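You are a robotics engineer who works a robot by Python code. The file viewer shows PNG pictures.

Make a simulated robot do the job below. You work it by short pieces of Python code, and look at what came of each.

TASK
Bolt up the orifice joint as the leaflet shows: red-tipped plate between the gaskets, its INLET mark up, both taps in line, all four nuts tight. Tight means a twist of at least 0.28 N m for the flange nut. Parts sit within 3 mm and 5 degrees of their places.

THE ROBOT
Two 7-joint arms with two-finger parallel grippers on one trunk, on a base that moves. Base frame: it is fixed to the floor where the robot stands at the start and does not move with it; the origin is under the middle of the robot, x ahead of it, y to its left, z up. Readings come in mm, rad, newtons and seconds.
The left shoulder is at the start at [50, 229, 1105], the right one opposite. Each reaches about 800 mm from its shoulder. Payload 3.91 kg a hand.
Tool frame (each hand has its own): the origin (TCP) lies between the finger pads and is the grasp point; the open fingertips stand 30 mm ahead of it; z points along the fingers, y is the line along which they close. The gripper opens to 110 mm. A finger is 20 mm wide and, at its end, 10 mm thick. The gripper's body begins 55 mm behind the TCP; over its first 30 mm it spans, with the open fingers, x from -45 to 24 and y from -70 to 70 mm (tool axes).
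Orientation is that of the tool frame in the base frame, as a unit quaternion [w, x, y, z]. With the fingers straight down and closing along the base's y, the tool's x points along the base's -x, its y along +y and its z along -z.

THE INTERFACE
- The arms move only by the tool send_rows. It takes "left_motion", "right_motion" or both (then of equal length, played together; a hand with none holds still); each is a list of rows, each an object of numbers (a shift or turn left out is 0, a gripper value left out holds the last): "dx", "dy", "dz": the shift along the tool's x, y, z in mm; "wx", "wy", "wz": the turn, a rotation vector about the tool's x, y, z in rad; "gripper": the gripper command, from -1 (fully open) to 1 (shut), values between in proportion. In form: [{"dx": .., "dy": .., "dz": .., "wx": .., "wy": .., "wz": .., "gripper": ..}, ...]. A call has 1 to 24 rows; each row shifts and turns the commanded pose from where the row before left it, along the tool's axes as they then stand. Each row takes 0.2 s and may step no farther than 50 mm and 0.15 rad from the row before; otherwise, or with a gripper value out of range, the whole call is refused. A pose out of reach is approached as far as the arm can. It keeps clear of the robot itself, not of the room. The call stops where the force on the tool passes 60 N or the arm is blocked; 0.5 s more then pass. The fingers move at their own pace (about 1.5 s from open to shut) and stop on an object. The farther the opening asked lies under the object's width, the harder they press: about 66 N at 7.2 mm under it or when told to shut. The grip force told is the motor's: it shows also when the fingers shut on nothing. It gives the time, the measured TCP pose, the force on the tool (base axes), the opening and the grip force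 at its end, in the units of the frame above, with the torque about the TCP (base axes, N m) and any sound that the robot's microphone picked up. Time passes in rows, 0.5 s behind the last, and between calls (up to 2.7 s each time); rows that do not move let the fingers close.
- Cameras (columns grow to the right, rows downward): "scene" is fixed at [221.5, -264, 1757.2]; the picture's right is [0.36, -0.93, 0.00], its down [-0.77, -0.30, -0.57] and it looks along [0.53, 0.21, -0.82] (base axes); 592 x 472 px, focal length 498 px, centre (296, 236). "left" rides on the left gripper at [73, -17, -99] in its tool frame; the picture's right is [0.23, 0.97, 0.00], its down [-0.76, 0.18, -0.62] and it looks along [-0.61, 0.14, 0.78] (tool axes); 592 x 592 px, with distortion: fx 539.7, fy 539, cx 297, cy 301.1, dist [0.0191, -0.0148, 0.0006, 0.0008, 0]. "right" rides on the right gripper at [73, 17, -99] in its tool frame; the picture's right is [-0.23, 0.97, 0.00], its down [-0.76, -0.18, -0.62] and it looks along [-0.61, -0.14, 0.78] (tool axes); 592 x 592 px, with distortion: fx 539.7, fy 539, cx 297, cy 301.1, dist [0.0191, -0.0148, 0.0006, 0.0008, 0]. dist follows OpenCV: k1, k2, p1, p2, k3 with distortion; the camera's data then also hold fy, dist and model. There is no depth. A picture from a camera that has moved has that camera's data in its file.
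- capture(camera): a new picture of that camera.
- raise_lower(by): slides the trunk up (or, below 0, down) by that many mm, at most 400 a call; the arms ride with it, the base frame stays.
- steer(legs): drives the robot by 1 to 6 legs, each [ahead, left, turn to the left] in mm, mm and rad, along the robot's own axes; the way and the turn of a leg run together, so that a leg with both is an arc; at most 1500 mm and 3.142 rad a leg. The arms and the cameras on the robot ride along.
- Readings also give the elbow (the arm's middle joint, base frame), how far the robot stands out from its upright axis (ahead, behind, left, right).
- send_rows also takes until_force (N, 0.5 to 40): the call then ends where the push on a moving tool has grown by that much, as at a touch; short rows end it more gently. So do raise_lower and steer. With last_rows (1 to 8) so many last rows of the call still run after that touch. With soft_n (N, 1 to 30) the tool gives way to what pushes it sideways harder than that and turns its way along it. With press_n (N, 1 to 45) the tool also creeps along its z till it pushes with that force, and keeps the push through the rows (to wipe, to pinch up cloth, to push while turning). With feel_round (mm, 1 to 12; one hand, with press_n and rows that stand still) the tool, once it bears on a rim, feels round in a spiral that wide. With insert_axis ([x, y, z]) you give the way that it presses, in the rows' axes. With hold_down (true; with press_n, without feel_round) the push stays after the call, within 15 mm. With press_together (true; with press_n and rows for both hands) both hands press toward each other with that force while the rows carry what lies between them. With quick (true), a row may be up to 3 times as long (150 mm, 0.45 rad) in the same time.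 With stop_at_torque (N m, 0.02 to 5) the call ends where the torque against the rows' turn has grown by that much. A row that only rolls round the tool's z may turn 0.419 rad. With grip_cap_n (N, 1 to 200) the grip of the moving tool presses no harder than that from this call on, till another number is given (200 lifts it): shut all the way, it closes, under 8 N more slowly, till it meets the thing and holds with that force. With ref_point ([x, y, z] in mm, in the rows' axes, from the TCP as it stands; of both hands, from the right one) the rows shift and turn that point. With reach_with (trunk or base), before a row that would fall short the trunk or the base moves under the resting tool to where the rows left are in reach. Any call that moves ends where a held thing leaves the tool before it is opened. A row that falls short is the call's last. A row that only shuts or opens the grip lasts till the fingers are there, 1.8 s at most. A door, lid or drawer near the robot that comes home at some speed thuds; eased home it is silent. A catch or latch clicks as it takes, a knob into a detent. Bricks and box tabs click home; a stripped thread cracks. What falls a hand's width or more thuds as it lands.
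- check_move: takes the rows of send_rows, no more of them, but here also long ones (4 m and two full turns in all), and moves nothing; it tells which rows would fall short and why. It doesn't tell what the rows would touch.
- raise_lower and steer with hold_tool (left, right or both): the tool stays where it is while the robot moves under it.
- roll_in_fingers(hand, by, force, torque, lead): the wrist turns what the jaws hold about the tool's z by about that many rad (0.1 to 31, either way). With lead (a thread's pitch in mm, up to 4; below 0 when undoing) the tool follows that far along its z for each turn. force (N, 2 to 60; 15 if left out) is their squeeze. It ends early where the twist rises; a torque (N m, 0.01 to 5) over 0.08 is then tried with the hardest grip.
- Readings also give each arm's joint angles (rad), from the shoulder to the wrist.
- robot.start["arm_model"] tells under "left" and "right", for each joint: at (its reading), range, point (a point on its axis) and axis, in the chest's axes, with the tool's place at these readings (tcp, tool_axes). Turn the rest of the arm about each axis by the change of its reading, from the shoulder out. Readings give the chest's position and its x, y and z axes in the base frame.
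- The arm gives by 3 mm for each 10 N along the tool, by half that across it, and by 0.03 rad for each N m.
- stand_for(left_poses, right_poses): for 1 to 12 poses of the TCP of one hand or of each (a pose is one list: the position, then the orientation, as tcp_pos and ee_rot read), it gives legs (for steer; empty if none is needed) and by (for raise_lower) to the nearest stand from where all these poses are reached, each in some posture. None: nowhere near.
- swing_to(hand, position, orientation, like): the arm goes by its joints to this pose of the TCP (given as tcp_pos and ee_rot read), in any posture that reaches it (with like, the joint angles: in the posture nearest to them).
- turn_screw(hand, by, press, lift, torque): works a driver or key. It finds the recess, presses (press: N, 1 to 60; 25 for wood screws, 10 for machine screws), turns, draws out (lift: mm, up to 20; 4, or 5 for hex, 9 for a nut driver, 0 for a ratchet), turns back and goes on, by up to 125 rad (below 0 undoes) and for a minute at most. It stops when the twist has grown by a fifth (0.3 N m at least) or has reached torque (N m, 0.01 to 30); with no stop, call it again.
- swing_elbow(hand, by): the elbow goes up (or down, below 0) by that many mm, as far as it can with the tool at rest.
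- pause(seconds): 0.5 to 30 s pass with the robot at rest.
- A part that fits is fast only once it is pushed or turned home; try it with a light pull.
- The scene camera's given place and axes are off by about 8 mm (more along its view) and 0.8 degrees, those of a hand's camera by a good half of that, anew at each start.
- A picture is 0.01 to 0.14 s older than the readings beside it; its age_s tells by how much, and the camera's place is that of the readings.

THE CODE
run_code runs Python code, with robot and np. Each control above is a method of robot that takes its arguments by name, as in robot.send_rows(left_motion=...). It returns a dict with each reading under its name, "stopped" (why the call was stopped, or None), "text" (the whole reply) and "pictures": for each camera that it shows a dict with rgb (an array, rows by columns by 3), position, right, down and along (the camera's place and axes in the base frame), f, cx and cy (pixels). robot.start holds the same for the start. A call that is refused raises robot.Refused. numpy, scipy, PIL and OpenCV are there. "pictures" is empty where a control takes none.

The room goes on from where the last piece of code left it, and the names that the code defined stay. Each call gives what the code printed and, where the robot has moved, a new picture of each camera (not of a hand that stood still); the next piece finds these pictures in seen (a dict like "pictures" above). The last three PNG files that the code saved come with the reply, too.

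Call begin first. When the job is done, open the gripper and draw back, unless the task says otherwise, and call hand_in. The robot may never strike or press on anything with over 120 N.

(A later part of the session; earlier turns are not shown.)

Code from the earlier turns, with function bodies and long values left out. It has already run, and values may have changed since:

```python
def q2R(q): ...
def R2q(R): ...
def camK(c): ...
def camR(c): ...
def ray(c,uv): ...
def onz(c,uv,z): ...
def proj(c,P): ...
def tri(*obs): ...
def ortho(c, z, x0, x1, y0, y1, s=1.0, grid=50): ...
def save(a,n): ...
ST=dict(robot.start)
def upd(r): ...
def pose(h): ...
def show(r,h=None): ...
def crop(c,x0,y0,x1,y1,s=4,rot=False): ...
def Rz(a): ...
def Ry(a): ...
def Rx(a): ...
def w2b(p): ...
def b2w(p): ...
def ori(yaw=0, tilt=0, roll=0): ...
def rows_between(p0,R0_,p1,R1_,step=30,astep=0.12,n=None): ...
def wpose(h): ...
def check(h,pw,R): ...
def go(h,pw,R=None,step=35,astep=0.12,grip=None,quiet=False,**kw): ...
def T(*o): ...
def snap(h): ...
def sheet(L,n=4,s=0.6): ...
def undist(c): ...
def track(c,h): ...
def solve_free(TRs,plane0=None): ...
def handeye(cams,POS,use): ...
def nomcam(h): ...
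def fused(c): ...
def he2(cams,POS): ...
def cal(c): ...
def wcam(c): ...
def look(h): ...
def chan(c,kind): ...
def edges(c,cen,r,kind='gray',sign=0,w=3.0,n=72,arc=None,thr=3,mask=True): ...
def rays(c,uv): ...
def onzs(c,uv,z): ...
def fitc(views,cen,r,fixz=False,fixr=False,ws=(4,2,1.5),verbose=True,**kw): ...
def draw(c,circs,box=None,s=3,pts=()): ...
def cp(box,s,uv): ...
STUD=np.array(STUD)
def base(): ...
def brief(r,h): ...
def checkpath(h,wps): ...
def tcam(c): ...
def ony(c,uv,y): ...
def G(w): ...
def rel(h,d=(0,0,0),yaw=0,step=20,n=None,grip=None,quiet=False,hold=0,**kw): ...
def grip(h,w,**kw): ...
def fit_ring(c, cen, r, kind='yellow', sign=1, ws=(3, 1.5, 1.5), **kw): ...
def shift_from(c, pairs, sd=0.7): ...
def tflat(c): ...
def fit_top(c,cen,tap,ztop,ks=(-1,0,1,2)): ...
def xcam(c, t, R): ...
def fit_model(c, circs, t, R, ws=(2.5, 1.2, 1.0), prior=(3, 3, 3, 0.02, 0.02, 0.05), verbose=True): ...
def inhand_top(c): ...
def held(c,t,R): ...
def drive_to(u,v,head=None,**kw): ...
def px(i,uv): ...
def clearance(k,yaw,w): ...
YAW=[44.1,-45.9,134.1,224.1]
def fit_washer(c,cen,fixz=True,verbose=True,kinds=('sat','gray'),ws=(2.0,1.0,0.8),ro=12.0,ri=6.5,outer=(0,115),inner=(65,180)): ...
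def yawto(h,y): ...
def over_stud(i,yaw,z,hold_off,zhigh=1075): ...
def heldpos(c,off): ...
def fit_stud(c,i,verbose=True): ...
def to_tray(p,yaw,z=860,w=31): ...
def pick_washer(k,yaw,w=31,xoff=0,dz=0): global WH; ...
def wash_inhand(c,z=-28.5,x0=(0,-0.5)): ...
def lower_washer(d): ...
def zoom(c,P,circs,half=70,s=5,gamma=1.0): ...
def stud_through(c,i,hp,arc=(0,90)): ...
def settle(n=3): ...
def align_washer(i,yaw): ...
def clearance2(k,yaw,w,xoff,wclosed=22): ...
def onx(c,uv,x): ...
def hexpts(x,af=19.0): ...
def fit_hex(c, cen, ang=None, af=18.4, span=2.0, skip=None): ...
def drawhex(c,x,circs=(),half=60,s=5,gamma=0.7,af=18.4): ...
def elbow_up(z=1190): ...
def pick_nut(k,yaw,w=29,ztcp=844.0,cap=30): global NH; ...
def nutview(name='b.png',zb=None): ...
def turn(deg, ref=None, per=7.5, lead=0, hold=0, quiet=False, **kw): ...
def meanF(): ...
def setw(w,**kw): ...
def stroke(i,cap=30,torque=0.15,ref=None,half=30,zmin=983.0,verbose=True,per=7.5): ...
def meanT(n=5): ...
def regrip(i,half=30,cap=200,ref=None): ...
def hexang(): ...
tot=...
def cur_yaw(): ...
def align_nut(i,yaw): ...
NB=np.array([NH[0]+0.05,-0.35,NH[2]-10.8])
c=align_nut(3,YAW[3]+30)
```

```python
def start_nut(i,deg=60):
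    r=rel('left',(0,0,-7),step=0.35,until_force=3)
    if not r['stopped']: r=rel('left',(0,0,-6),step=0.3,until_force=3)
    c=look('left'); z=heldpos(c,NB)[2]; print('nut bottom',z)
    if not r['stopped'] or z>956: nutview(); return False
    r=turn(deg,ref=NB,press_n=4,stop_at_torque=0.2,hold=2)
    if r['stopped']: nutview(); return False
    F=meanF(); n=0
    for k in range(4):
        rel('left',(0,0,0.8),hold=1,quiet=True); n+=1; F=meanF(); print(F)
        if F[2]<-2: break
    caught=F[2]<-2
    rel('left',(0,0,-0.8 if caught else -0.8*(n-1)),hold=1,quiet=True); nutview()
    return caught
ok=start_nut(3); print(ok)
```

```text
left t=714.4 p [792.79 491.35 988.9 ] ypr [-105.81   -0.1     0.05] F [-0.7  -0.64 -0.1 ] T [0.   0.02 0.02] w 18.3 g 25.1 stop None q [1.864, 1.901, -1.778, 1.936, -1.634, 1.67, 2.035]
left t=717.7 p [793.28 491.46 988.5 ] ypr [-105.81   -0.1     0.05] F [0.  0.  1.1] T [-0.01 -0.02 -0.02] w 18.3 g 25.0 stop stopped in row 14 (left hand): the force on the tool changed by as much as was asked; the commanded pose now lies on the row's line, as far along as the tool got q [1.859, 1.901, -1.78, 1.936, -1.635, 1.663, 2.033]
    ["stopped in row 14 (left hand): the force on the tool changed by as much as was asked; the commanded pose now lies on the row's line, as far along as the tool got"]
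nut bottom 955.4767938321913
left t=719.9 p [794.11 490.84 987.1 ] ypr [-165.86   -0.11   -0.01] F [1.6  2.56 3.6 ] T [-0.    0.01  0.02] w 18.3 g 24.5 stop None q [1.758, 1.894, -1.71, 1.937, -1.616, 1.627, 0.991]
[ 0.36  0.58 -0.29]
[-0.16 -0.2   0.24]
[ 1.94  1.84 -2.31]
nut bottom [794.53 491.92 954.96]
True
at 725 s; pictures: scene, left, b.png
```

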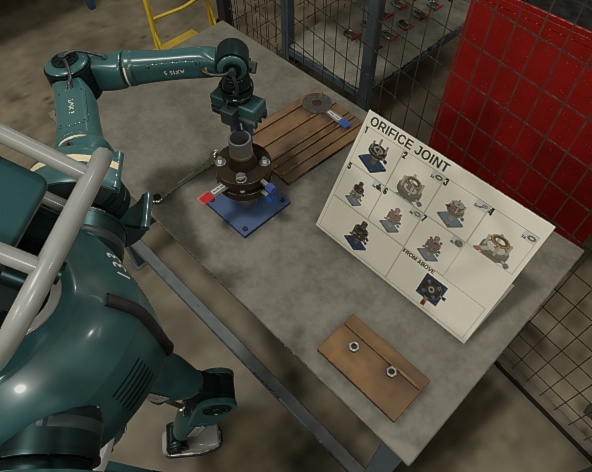

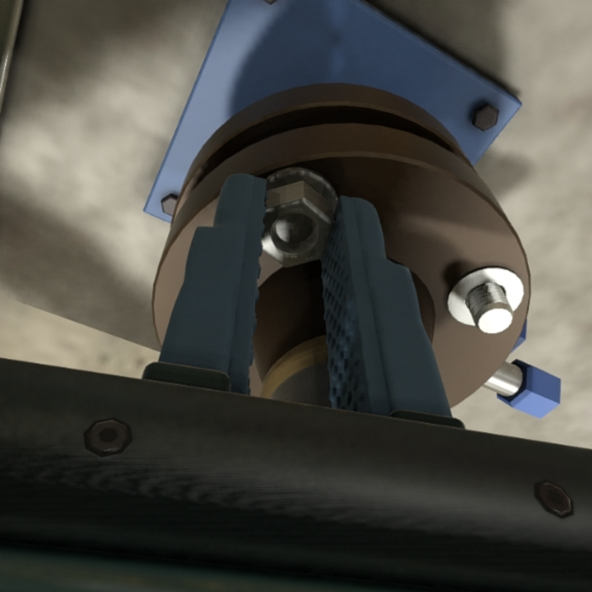

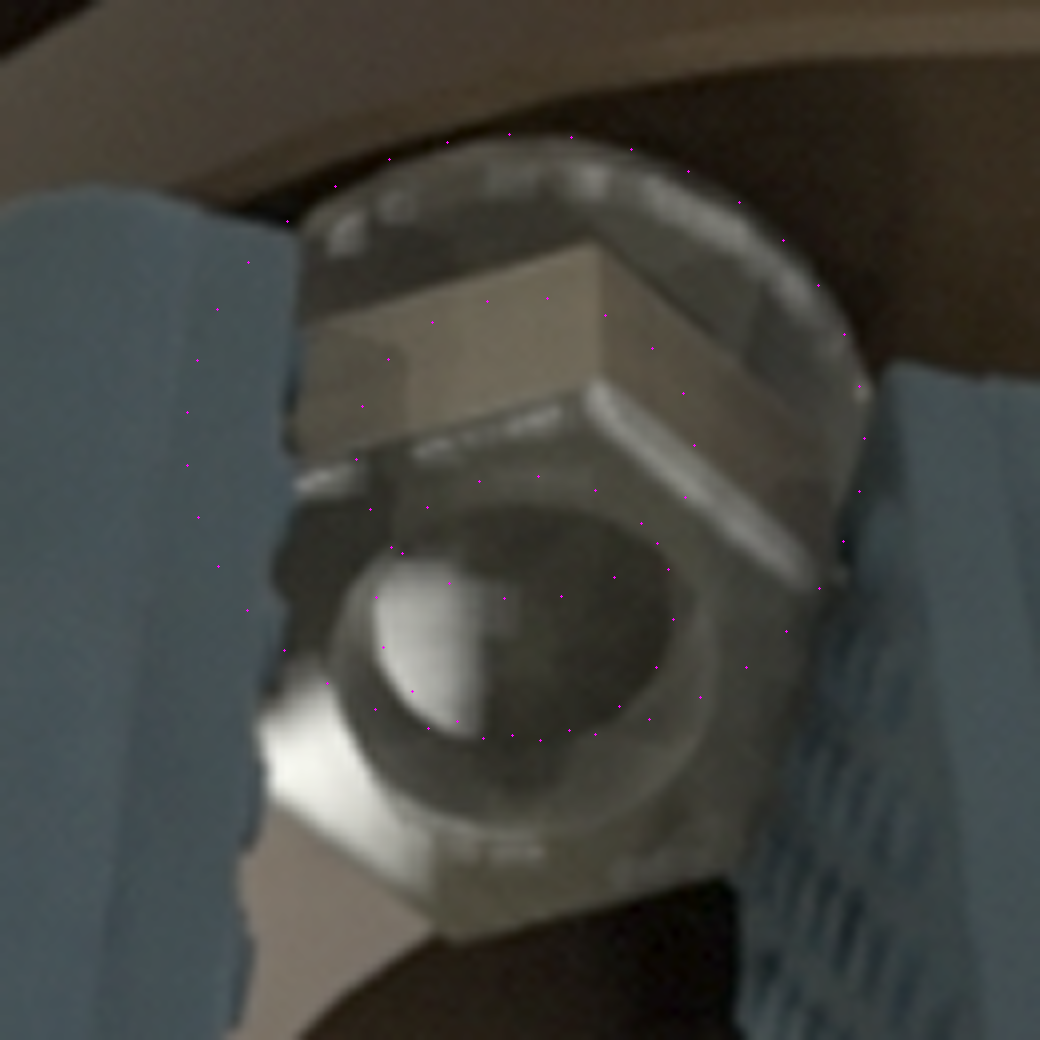

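```python
def run_down(i,nmax=28,half=30):
    setw(25.5); z=look('left')['tcp'][2]
    r=rel('left',(0,0,983.2-z),step=0.6,hold=1,until_force=3)
    if r['stopped']: return 0
    P=[]
    for k in range(nmax):
        print(k+2,end=' '); s_=stroke(i,ref=NB,zmin=990,half=half); p=wpose('left')[0]; P.append(p)
        if s_: break
        if len(P)>=5:
            m=np.mean(P,0); o=Rz(np.radians(YAW[i]-half))@np.r_[NB[:2],0]; e=np.r_[STUD[i][:2]-o[:2],983.0]-m
            if np.abs(e).max()>0.9:
                setw(25.5); rel('left',np.clip(e,-1.5,1.5)*0.8,hold=1,quiet=True); print('recentre',e)
            P=[]
    print(s_,cur_yaw(),b2w(ST['left_elbow'])); nutview(); return k+2
run_down(3)
```

```text
left t=727.5 p [793.63 492.16 983.8 ] ypr [-165.86   -0.      0.  ] F [-0.41 -0.07  0.2 ] T [0.   0.   0.03] w 25.5 g 0.1 stop None q [1.751, 1.895, -1.716, 1.937, -1.614, 1.614, 0.99]
2 w 18.5 F0 [-0.33 -0.25  0.1 ] turned 59.8 p [793.76 491.12 983.6 ] F [-1.16 -0.84 -2.7 ] Tz 0.02 w 18.5 []
3 w 18.0 F0 [-0.25  0.33 -0.4 ] turned 60.2 p [794.47 491.99 983.4 ] F [2.73 1.75 0.1 ] Tz 0.02 w 18.0 []
4 w 18.4 F0 [ 0.04 -0.09 -0.2 ] turned 60.2 p [792.02 490.36 984.6 ] F [-0.91  0.58  0.1 ] Tz 0.01 w 18.4 []
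5 w 18.2 F0 [ 0.34 -1.27  0.5 ] turned 59.9 p [792.21 490.44 984.5 ] F [1.54 1.22 0.  ] Tz 0.02 w 18.2 []
6 w 18.5 F0 [ 2.38  1.05 -0.3 ] turned 59.6 p [794.42 491.85 983.8 ] F [ 1.93  0.09 -0.8 ] Tz 0.04 w 18.5 []
recentre [ 0.18  0.23 -0.98]
7 w 18.2 F0 [ 0.25  0.44 -0.8 ] turned 59.8 p [792.07 489.51 983.  ] F [-1.06 -0.58 -2.7 ] Tz -0.03 w 18.2 []
8 w 18.1 F0 [0.06 0.36 0.6 ] turned 60.3 p [793.33 489.62 982.5 ] F [-0.52 -0.56  0.1 ] Tz 0.02 w 18.1 []
9 w 18.3 F0 [0.38 0.38 0.3 ] turned 60.2 p [794.25 491.01 981.2 ] F [-1.15 -0.62 -2.3 ] Tz -0.03 w 18.2 []
10 w 18.2 F0 [0.19 0.3  0.7 ] turned 60.3 p [793.71 490.99 984.2 ] F [ 2.79  2.1  -0.6 ] Tz 0.01 w 18.2 []
11 w 18.3 F0 [0.46 0.2  0.1 ] turned 60.1 p [793.46 491.32 983.2 ] F [-1.1  -0.48 -2.3 ] Tz -0.03 w 18.3 []
12 w 18.3 F0 [-0.07  0.41 -0.2 ] turned 60.4 p [793.91 491.52 982.4 ] F [-0.16  0.37  1.1 ] Tz 0.01 w 18.1 []
13 w 18.4 F0 [-0.52 -0.56  0.2 ] turned 59.9 p [793.91 491.52 982.6 ] F [-0.26 -0.66  0.  ] Tz 0.00 w 18.4 []
14 w 18.3 F0 [ 0.21 -0.23  0.1 ] turned 60.2 p [793.78 491.57 982.9 ] F [ 0.67 -1.02 -0.1 ] Tz 0.01 w 18.3 []
15 w 18.3 F0 [0.14 0.17 1.1 ] turned 60.2 p [793.73 491.44 982.3 ] F [-2.28 -0.78 -3.6 ] Tz -0.01 w 18.3 []
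16 w 18.1 F0 [-0.1  -0.26 -0.2 ] turned 60.2 p [794.58 492.25 984.  ] F [1.81 1.34 0.3 ] Tz 0.02 w 18.1 []
17 w 18.1 F0 [-0.51  0.65 -0.5 ] turned 60.0 p [794.08 492.14 982.4 ] F [0.16 0.62 0.8 ] Tz 0.01 w 18.0 []
18 w 18.3 F0 [ 0.51 -0.65 -0.6 ] turned 59.8 p [793.53 490.91 983.1 ] F [0.85 0.05 0.5 ] Tz -0.03 w 18.3 []
19 w 18.5 F0 [-0.21  0.23  0.9 ] turned 59.9 p [792.51 491.23 982.9 ] F [-0.42 -0.29 -2.3 ] Tz 0.01 w 18.5 []
20 w 18.3 F0 [ 1.23 -0.55 -0.2 ] turned 60.0 p [792.72 491.76 982.9 ] F [-0.25  0.33  0.  ] Tz 0.07 w 18.3 []
21 w 18.3 F0 [-1.01  0.32  0.4 ] turned 60.3 p [792.72 491.76 983.1 ] F [-0.05 -0.13  0.2 ] Tz 0.00 w 18.3 []
22 left t=840.1 p [792.59 491.81 983.2 ] ypr [-147.16   -0.11    0.01] F [0.46 0.2  1.5 ] T [ 0.01 -0.04 -0.04] w 18.4 g 25.1 stop stopped in row 7 (left hand): the torque grew by the amount asked; the commanded pose is now the measured one q [1.194, 1.915, -1.216, 1.932, -1.457, 1.524, 1.307]
    ['stopped in row 7 (left hand): the torque grew by the amount asked; the commanded pose is now the measured one']
w 18.4 F0 [-0.46 -0.2  -0.2 ] turned 41.5 p [792.59 491.81 983.2 ] F [0.46 0.2  1.5 ] Tz -0.04 w 18.4 []
stopped in row 7 (left hand): the torque grew by the amount asked; the commanded pose is now the measured one 212.83879865120744 [ 558.1   677.53 1184.8 ]
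nut bottom [793.84 492.38 949.91]
at 840 s; pictures: scene, left, b.png
```

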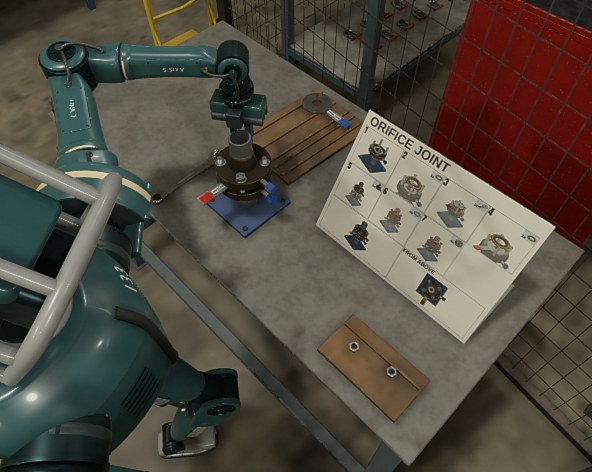

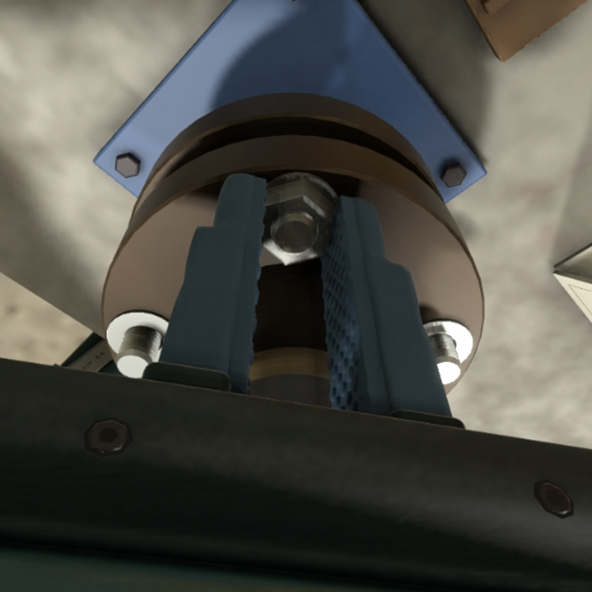

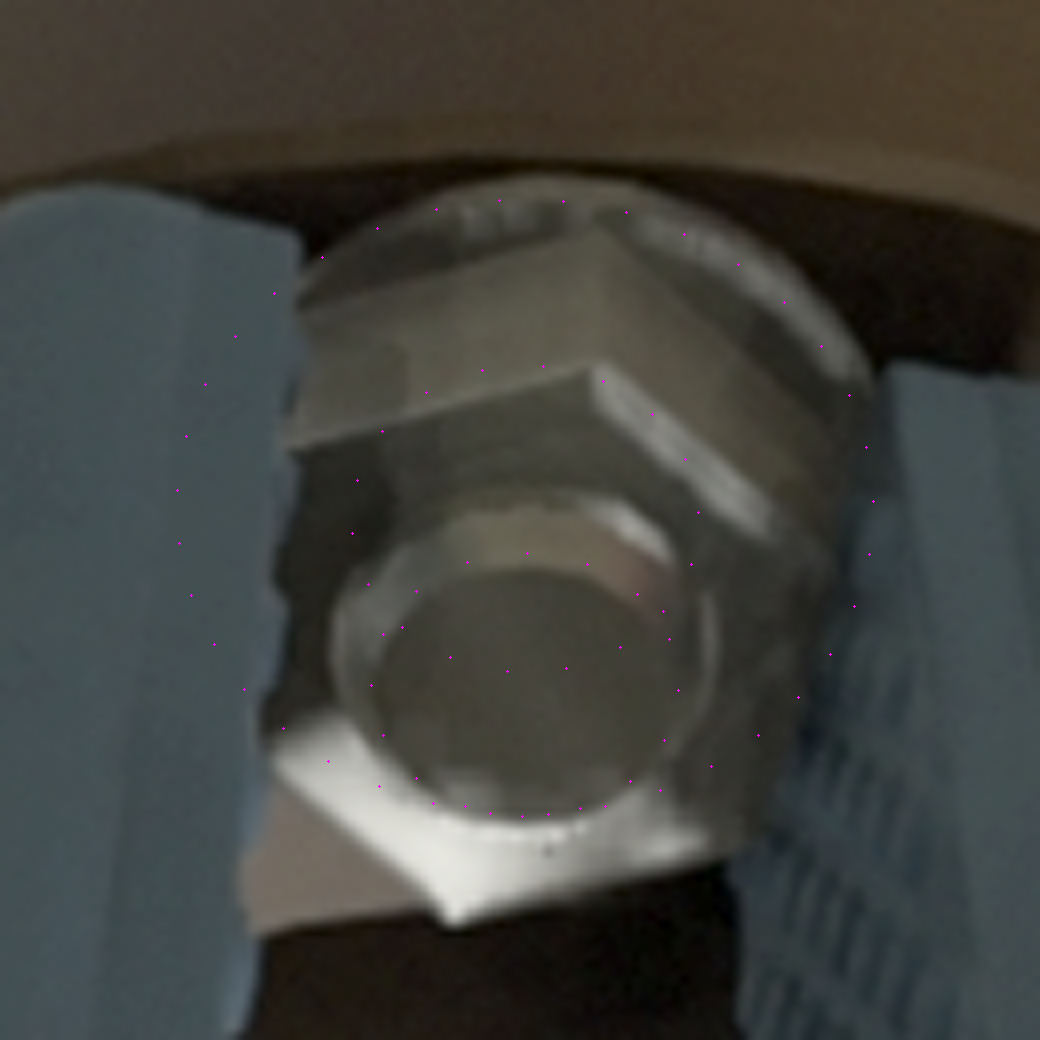

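```python
print(ST['chest position'],ST['trunk travel left (down, up)'])
setw(26); r=rel('left',(0,0,35),step=6)
go('left',[793,491,1075],ori(cur_yaw()),quiet=True); elbow_up(1260); print(ST['left_joint angles'])
c=pick_nut('n1',165.1)
```

```text
[323.6, 136.8, 1145.3] [-366.0, 137.0]
left t=842.2 p [ 792.82  491.04 1017.2 ] ypr [-147.16   -0.11    0.01] F [-0.48  0.34  0.8 ] T [0.   0.   0.01] w 26.2 g 0.1 stop None q [1.197, 1.915, -1.133, 1.92, -1.426, 1.607, 1.307]
elbow [ 563.07  674.69 1202.5 ] -> [ 546.56  661.3  1274.2 ] None
[0.705, 2.066, -0.712, 1.878, -1.203, 1.513, 1.241]
left t=850.7 p [662.73  82.4  971.7 ] ypr [171.73   0.19   0.17] F [-0.36  0.06 -0.1 ] T [-0.01 -0.01  0.  ] w 29.1 g 0.1 stop None q [-1.15, 2.564, 1.014, 1.864, -1.302, 1.178, 1.688]
off [ -10.6   -57.6  -145.93] dyaw -6.873848331465979
TOO FAR
at 852 s; pictures: scene, left
```

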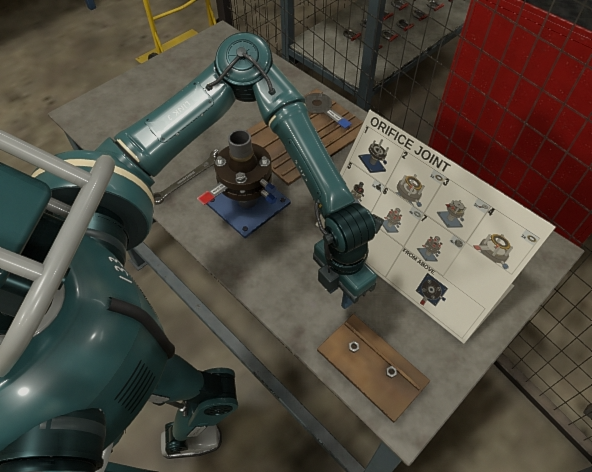

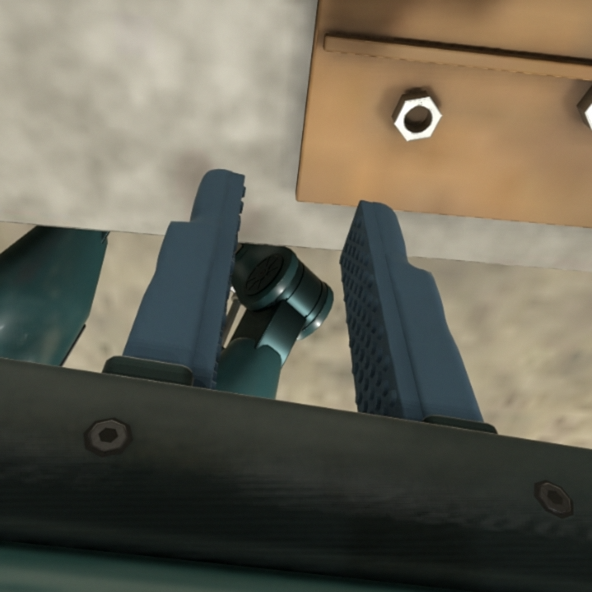

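```python
r=go('left',[690,200,1090],ori(165))
r=upd(robot.raise_lower(by=30)); print(r['chest position'])
r=go('left',[730,380,1170],ori(165))
print(b2w(ST['left_elbow']))
```

```text
left t=853.4 p [ 690.13  201.78 1089.4 ] ypr [164.88  -0.26   0.39] F [ 0.48 -0.34 -0.3 ] T [ 0.03 -0.02  0.  ] w 29.1 g 0.0 stop None q [-0.749, 2.162, 0.97, 2.066, -1.145, 1.471, 1.363]
[322.8, 137.2, 1198.1]
left t=856.9 p [ 729.27  379.55 1171.8 ] ypr [165.13   0.04  -0.11] F [-0.9  -0.18  0.2 ] T [0.01 0.01 0.02] w 29.1 g 0.0 stop None q [0.41, 1.634, 0.127, 2.075, -1.237, 2.007, 1.007]
[ 631.88  626.88 1228.7 ]
at 857 s; pictures: scene, right, left
```

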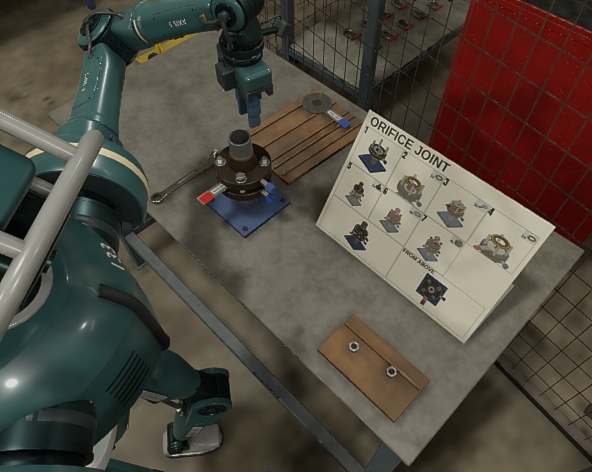

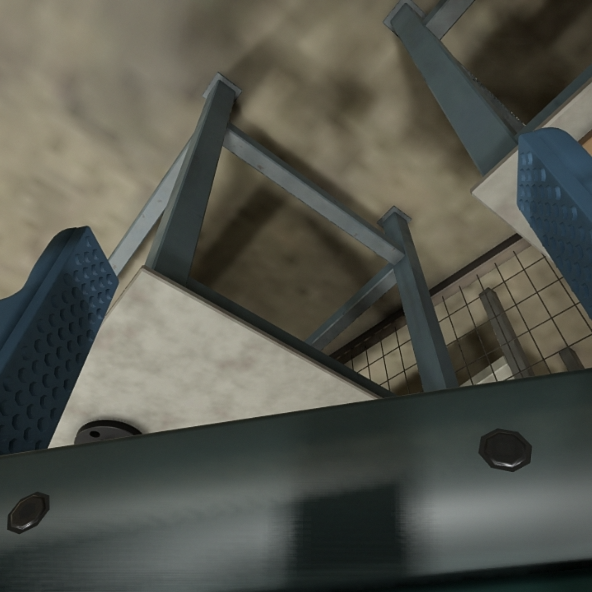

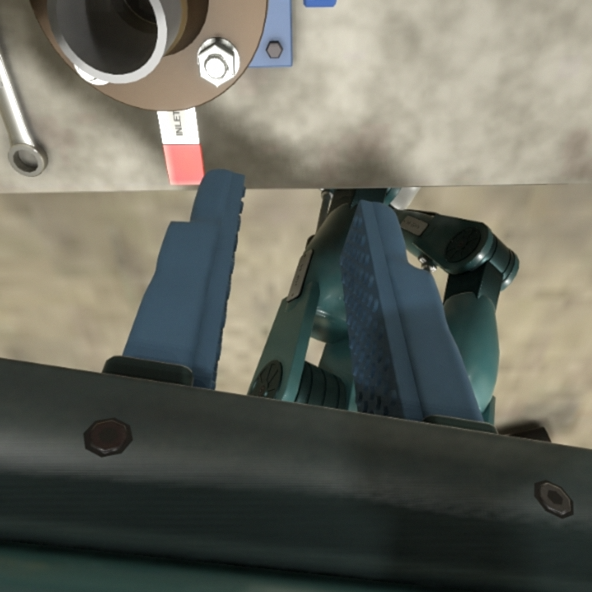

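```python
def repose(yaw,p=(730,380,1150),like=(2.3,1.55,-1.85,2.1,-1.27,1.9,None)):
    like=list(like); like[6]=float(np.radians(yaw)-1.87)
    r=upd(robot.swing_to(hand='left',position=[float(x) for x in w2b(p)],orientation=[float(x) for x in R2q(ori(yaw))],like=like)); brief(r,'left'); print(r['chest position'],b2w(r['left_elbow']))
repose(165)
print(checkpath('left',[([690,230,1075],ori(165)),([652,24,930],ori(165)),([652,24,844],ori(165))]))
```

```text
left t=860.3 p [ 729.45  379.63 1150.1 ] ypr [165.13  -0.07  -0.15] F [1.36 0.38 0.3 ] T [0.01 0.01 0.06] w 29.1 g 0.0 stop None q [1.096, 1.604, -0.574, 2.101, -1.276, 2.007, 1.009]
[322.1, 137.9, 1193.4] [ 630.37  630.81 1209.6 ]
every row is in reach
at 860 s; pictures: scene, left
```

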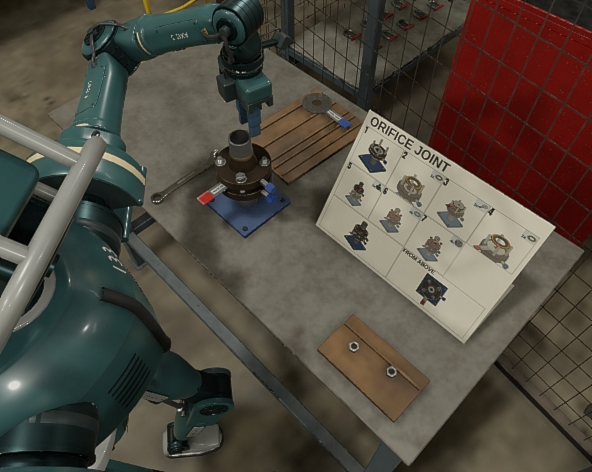

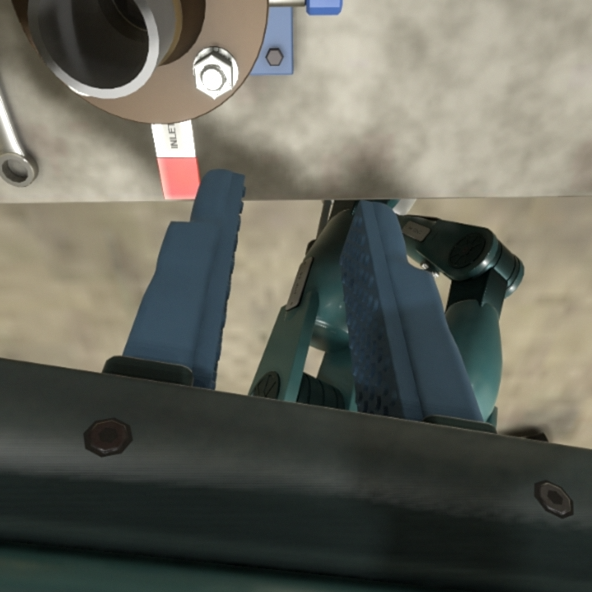

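```python
r=go('left',[705,290,1110],ori(165))
r=upd(robot.swing_to(hand='left',position=[float(x) for x in w2b([690,230,1100])],orientation=[float(x) for x in R2q(ori(165))],like=[2.1,1.05,-1.9,2.1,-1.3,1.6,1.35])); brief(r,'left'); print(r['chest position'],b2w(r['left_elbow']))
t=checkpath('left',[([652,24,930],ori(165)),([652,24,844],ori(165))]); print(t)
if 'every' in t and ST['left_joint angles'][0]>1.5:
    go('left',[660,100,1000],ori(165),quiet=True)
    c=pick_nut('n1',165.1)
```

```text
left t=861.3 p [ 703.96  290.92 1112.3 ] ypr [165.13  -0.03  -0.25] F [-0.23 -0.21  0.6 ] T [ 0.01 -0.03  0.  ] w 29.1 g 0.1 stop None q [1.094, 1.269, -0.661, 2.194, -1.415, 2.019, 1.335]
left t=863.6 p [ 691.03  230.48 1101.3 ] ypr [164.73  -0.     0.  ] F [ 0.84 -1.16 -0.7 ] T [ 0.   -0.01 -0.01] w 29.1 g 0.1 stop None q [2.08, 1.157, -1.826, 2.142, -1.285, 1.644, 1.401]
[322.8, 138.7, 1198.5] [ 701.72  528.16 1262.4 ]
every row is in reach
left t=867.0 p [651.92  23.11 925.6 ] ypr [165.24  -0.15   0.07] F [ 0.58 -0.07  0.5 ] T [0.01 0.01 0.  ] w 29.1 g 0.1 stop None q [1.627, 0.436, -1.916, 1.635, -1.543, 1.246, 1.627]
off [ -0.42  -0.22 -38.18] dyaw 0.7984251750957583
left t=871.1 p [651.71  24.33 844.2 ] ypr [165.71  -0.15   0.07] F [-0.09 -0.04  0.3 ] T [-0.02 -0.01  0.  ] w 29.1 g 0.1 stop None q [1.477, 0.379, -1.99, 1.52, -1.646, 1.115, 1.627]
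left t=872.1 p [651.67  24.42 844.1 ] ypr [165.86  -0.15   0.07] F [ 0.15 -0.59  0.2 ] T [-0.02  0.02 -0.03] w 18.2 g 25.1 stop None q [1.477, 0.379, -1.988, 1.52, -1.646, 1.115, 1.628]
left t=874.0 p [652.41  23.98 868.6 ] ypr [165.86  -0.15   0.07] F [-0.05 -0.13 -0.1 ] T [ 0.02 -0.   -0.01] w 18.2 g 25.4 stop None q [1.522, 0.401, -1.965, 1.564, -1.62, 1.157, 1.632]
NH [ -0.69  -0.97 -20.89  29.18]
at 874 s; pictures: scene, left, a.png
```

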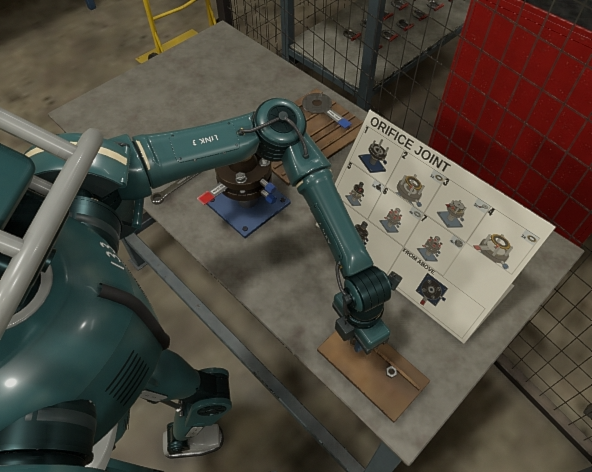

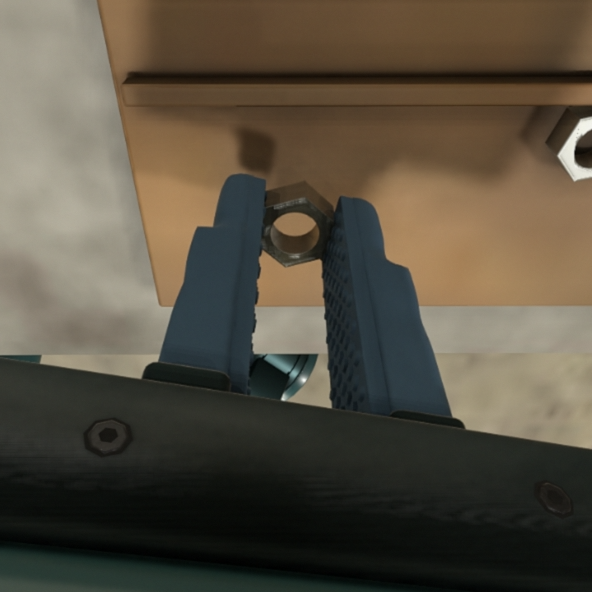

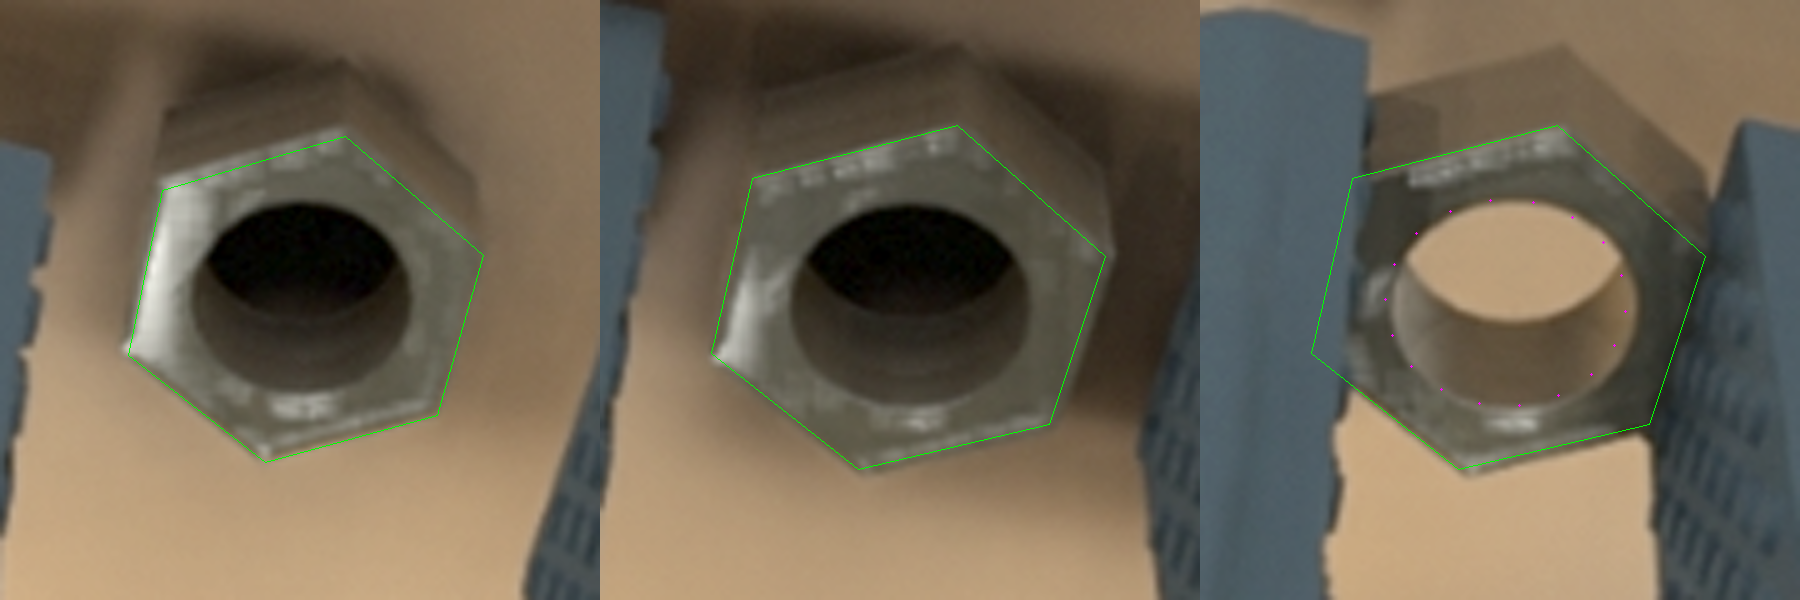

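```python
NB=np.array([-0.5,-0.35,-31.7]); NH[:2]=NB[:2]
rel('left',(0,0,50),quiet=True); elbow_up(1215)
c=align_nut(2,YAW[2]+30)
```

```text
left t=880.9 p [ 791.75  422.27 1028.9 ] ypr [164.15  -0.07  -0.15] F [ 0.56  0.47 -0.1 ] T [ 0.    0.   -0.01] w 18.2 g 25.4 stop None q [1.906, 1.73, -1.785, 1.983, -1.576, 1.695, 0.681]
hex in hand [  0.06  -1.34 -20.89  30.27]
d [-2.72  1.52]
avg [790.6  423.42 964.55] [ 1.29 -1.27]
left t=887.4 p [791.43 422.02 994.1 ] ypr [164.16   0.26  -0.39] F [ 0.21 -0.23  0.5 ] T [-0.02 -0.01  0.  ] w 18.2 g 25.3 stop None q [1.84, 1.731, -1.838, 1.99, -1.614, 1.593, 0.684]
nut bottom [792.09 422.3  962.82]
at 887 s; pictures: scene, left, b.png
```

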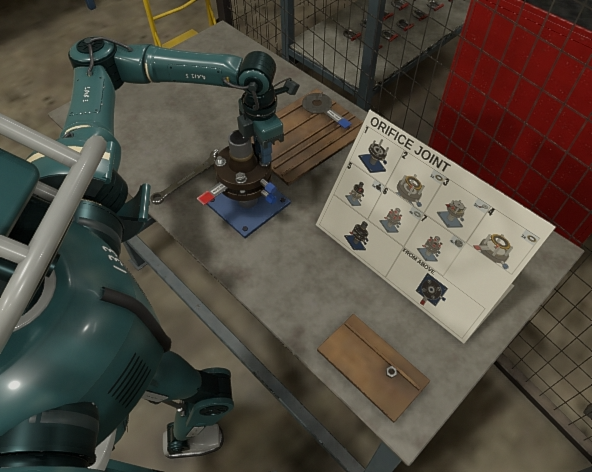

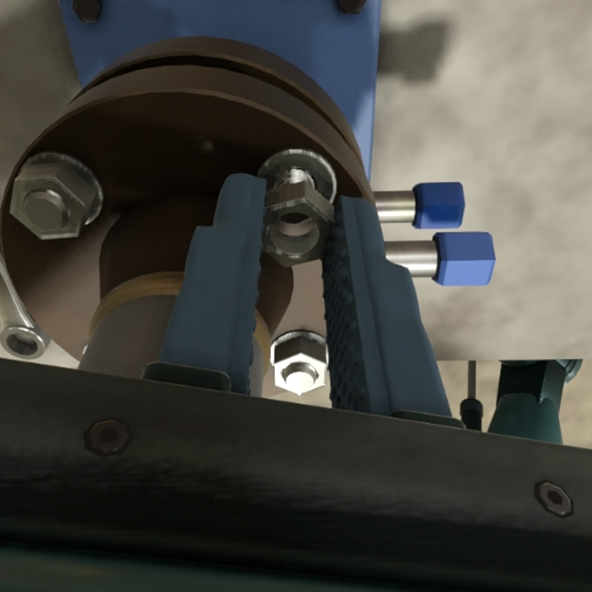

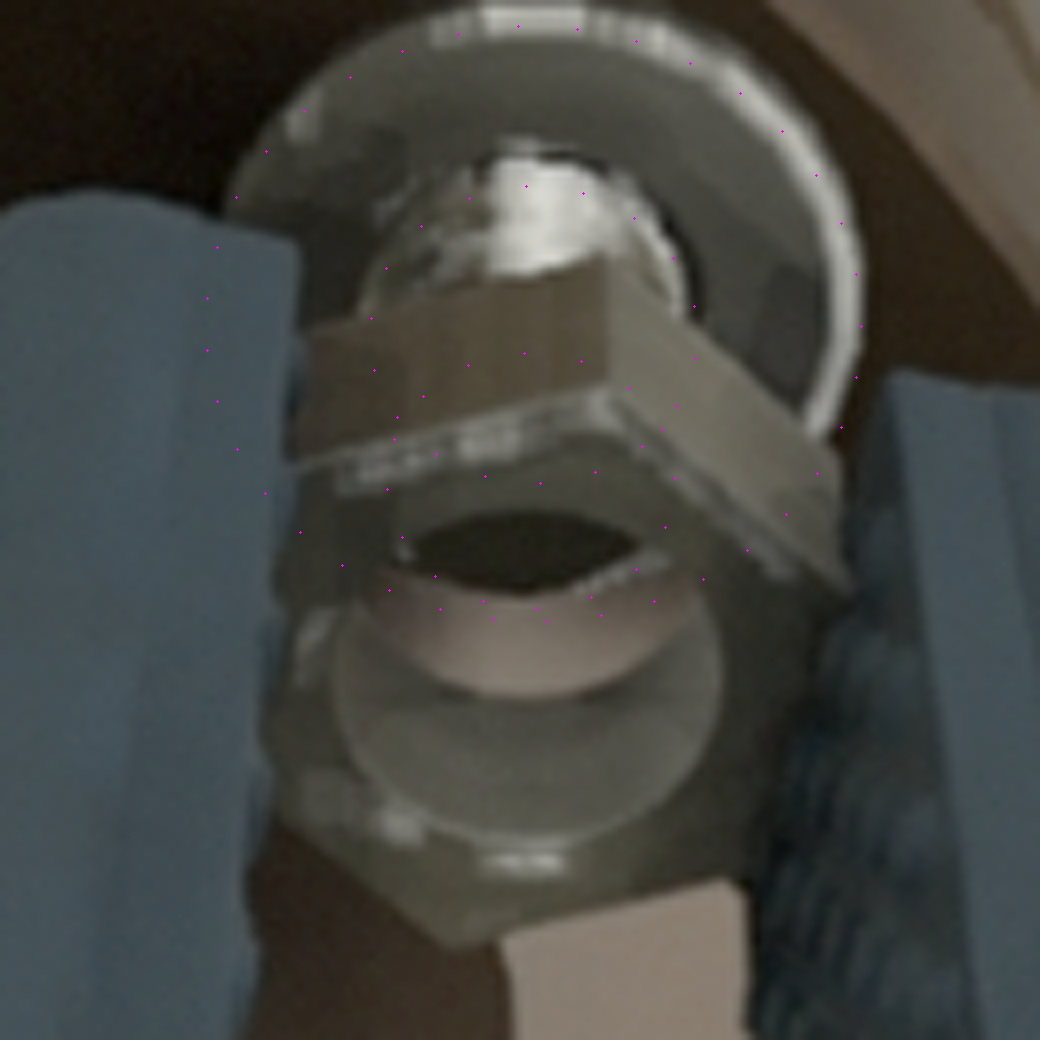

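```python
r=rel('left',(1.0,-0.05,0),hold=3); c=nutview(zb=963.5)
```

```text
left t=888.3 p [791.96 422.04 996.  ] ypr [164.16   0.26  -0.39] F [-0.42  0.47 -1.  ] T [-0.01 -0.01 -0.01] w 18.2 g 25.5 stop None q [1.84, 1.731, -1.838, 1.986, -1.614, 1.592, 0.682]
nut bottom [792.89 422.35 964.18]
at 888 s; pictures: scene, b.png
```

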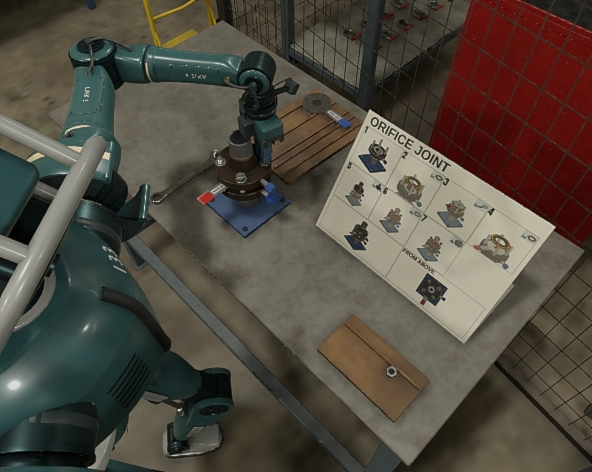

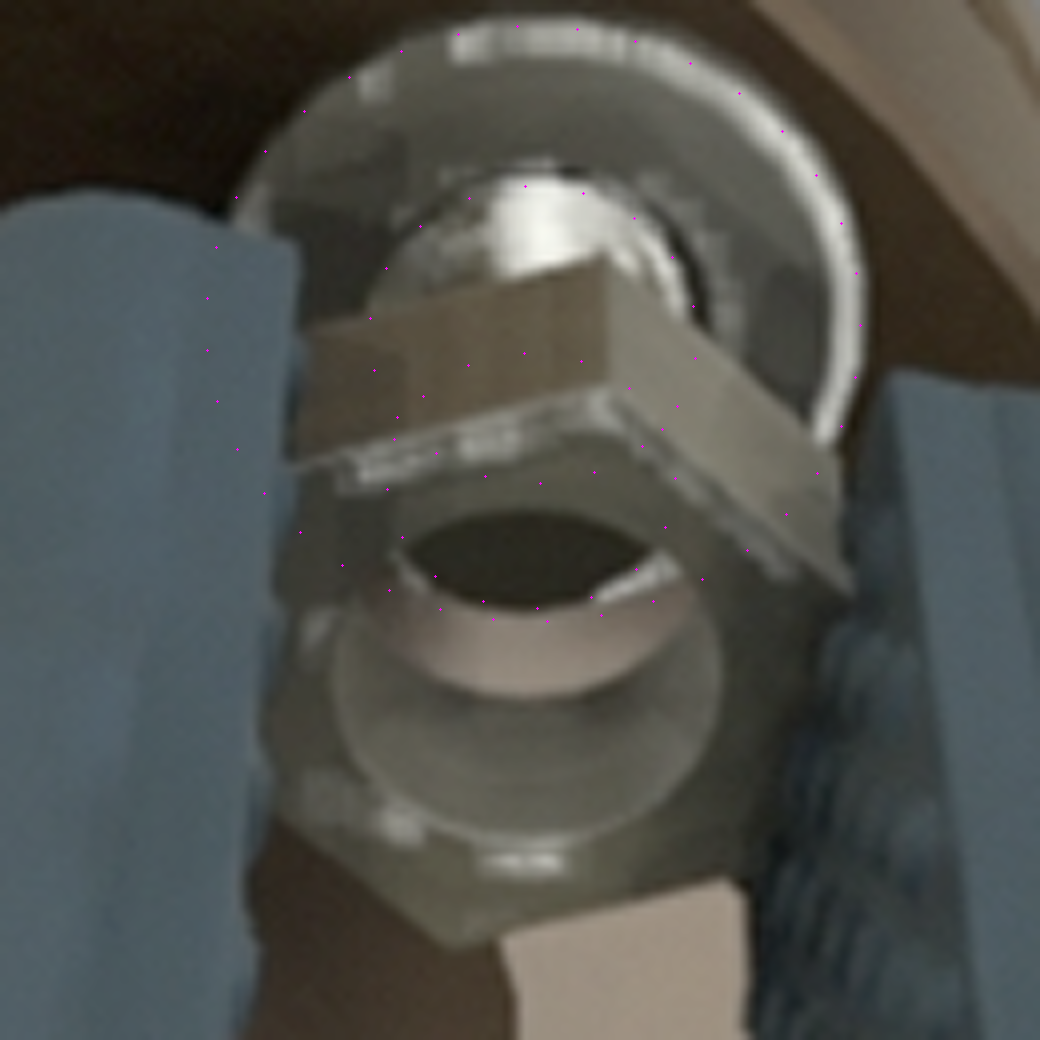

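```python
rel('left',(0.2,0,0),quiet=True)
ok=start_nut(2); print(ok)
if ok: run_down(2)
print(ST['chest position'],ST['left_joint angles'])
```

```text
left t=892.8 p [791.97 421.27 990.3 ] ypr [164.16   0.26  -0.39] F [-0.79  0.31 -0.5 ] T [-0.02  0.01  0.01] w 18.2 g 24.3 stop None q [1.829, 1.731, -1.847, 1.986, -1.62, 1.574, 0.682]
left t=895.9 p [792.44 421.7  988.4 ] ypr [164.15   0.16  -0.43] F [-0.14  0.81  0.5 ] T [-0.05 -0.02 -0.03] w 18.2 g 24.9 stop stopped in row 13 (left hand): the force on the tool changed by as much as was asked; the commanded pose now lies on the row's line, as far along as the tool got q [1.822, 1.73, -1.848, 1.984, -1.621, 1.566, 0.681]
    ["stopped in row 13 (left hand): the force on the tool changed by as much as was asked; the commanded pose now lies on the row's line, as far along as the tool got"]
nut bottom 956.2426657517036
nut bottom [793.25 422.21 956.24]
False
[322.4, 137.0, 1194.9] [1.822, 1.73, -1.848, 1.984, -1.621, 1.566, 0.681]
at 896 s; pictures: scene, left, b.png
```

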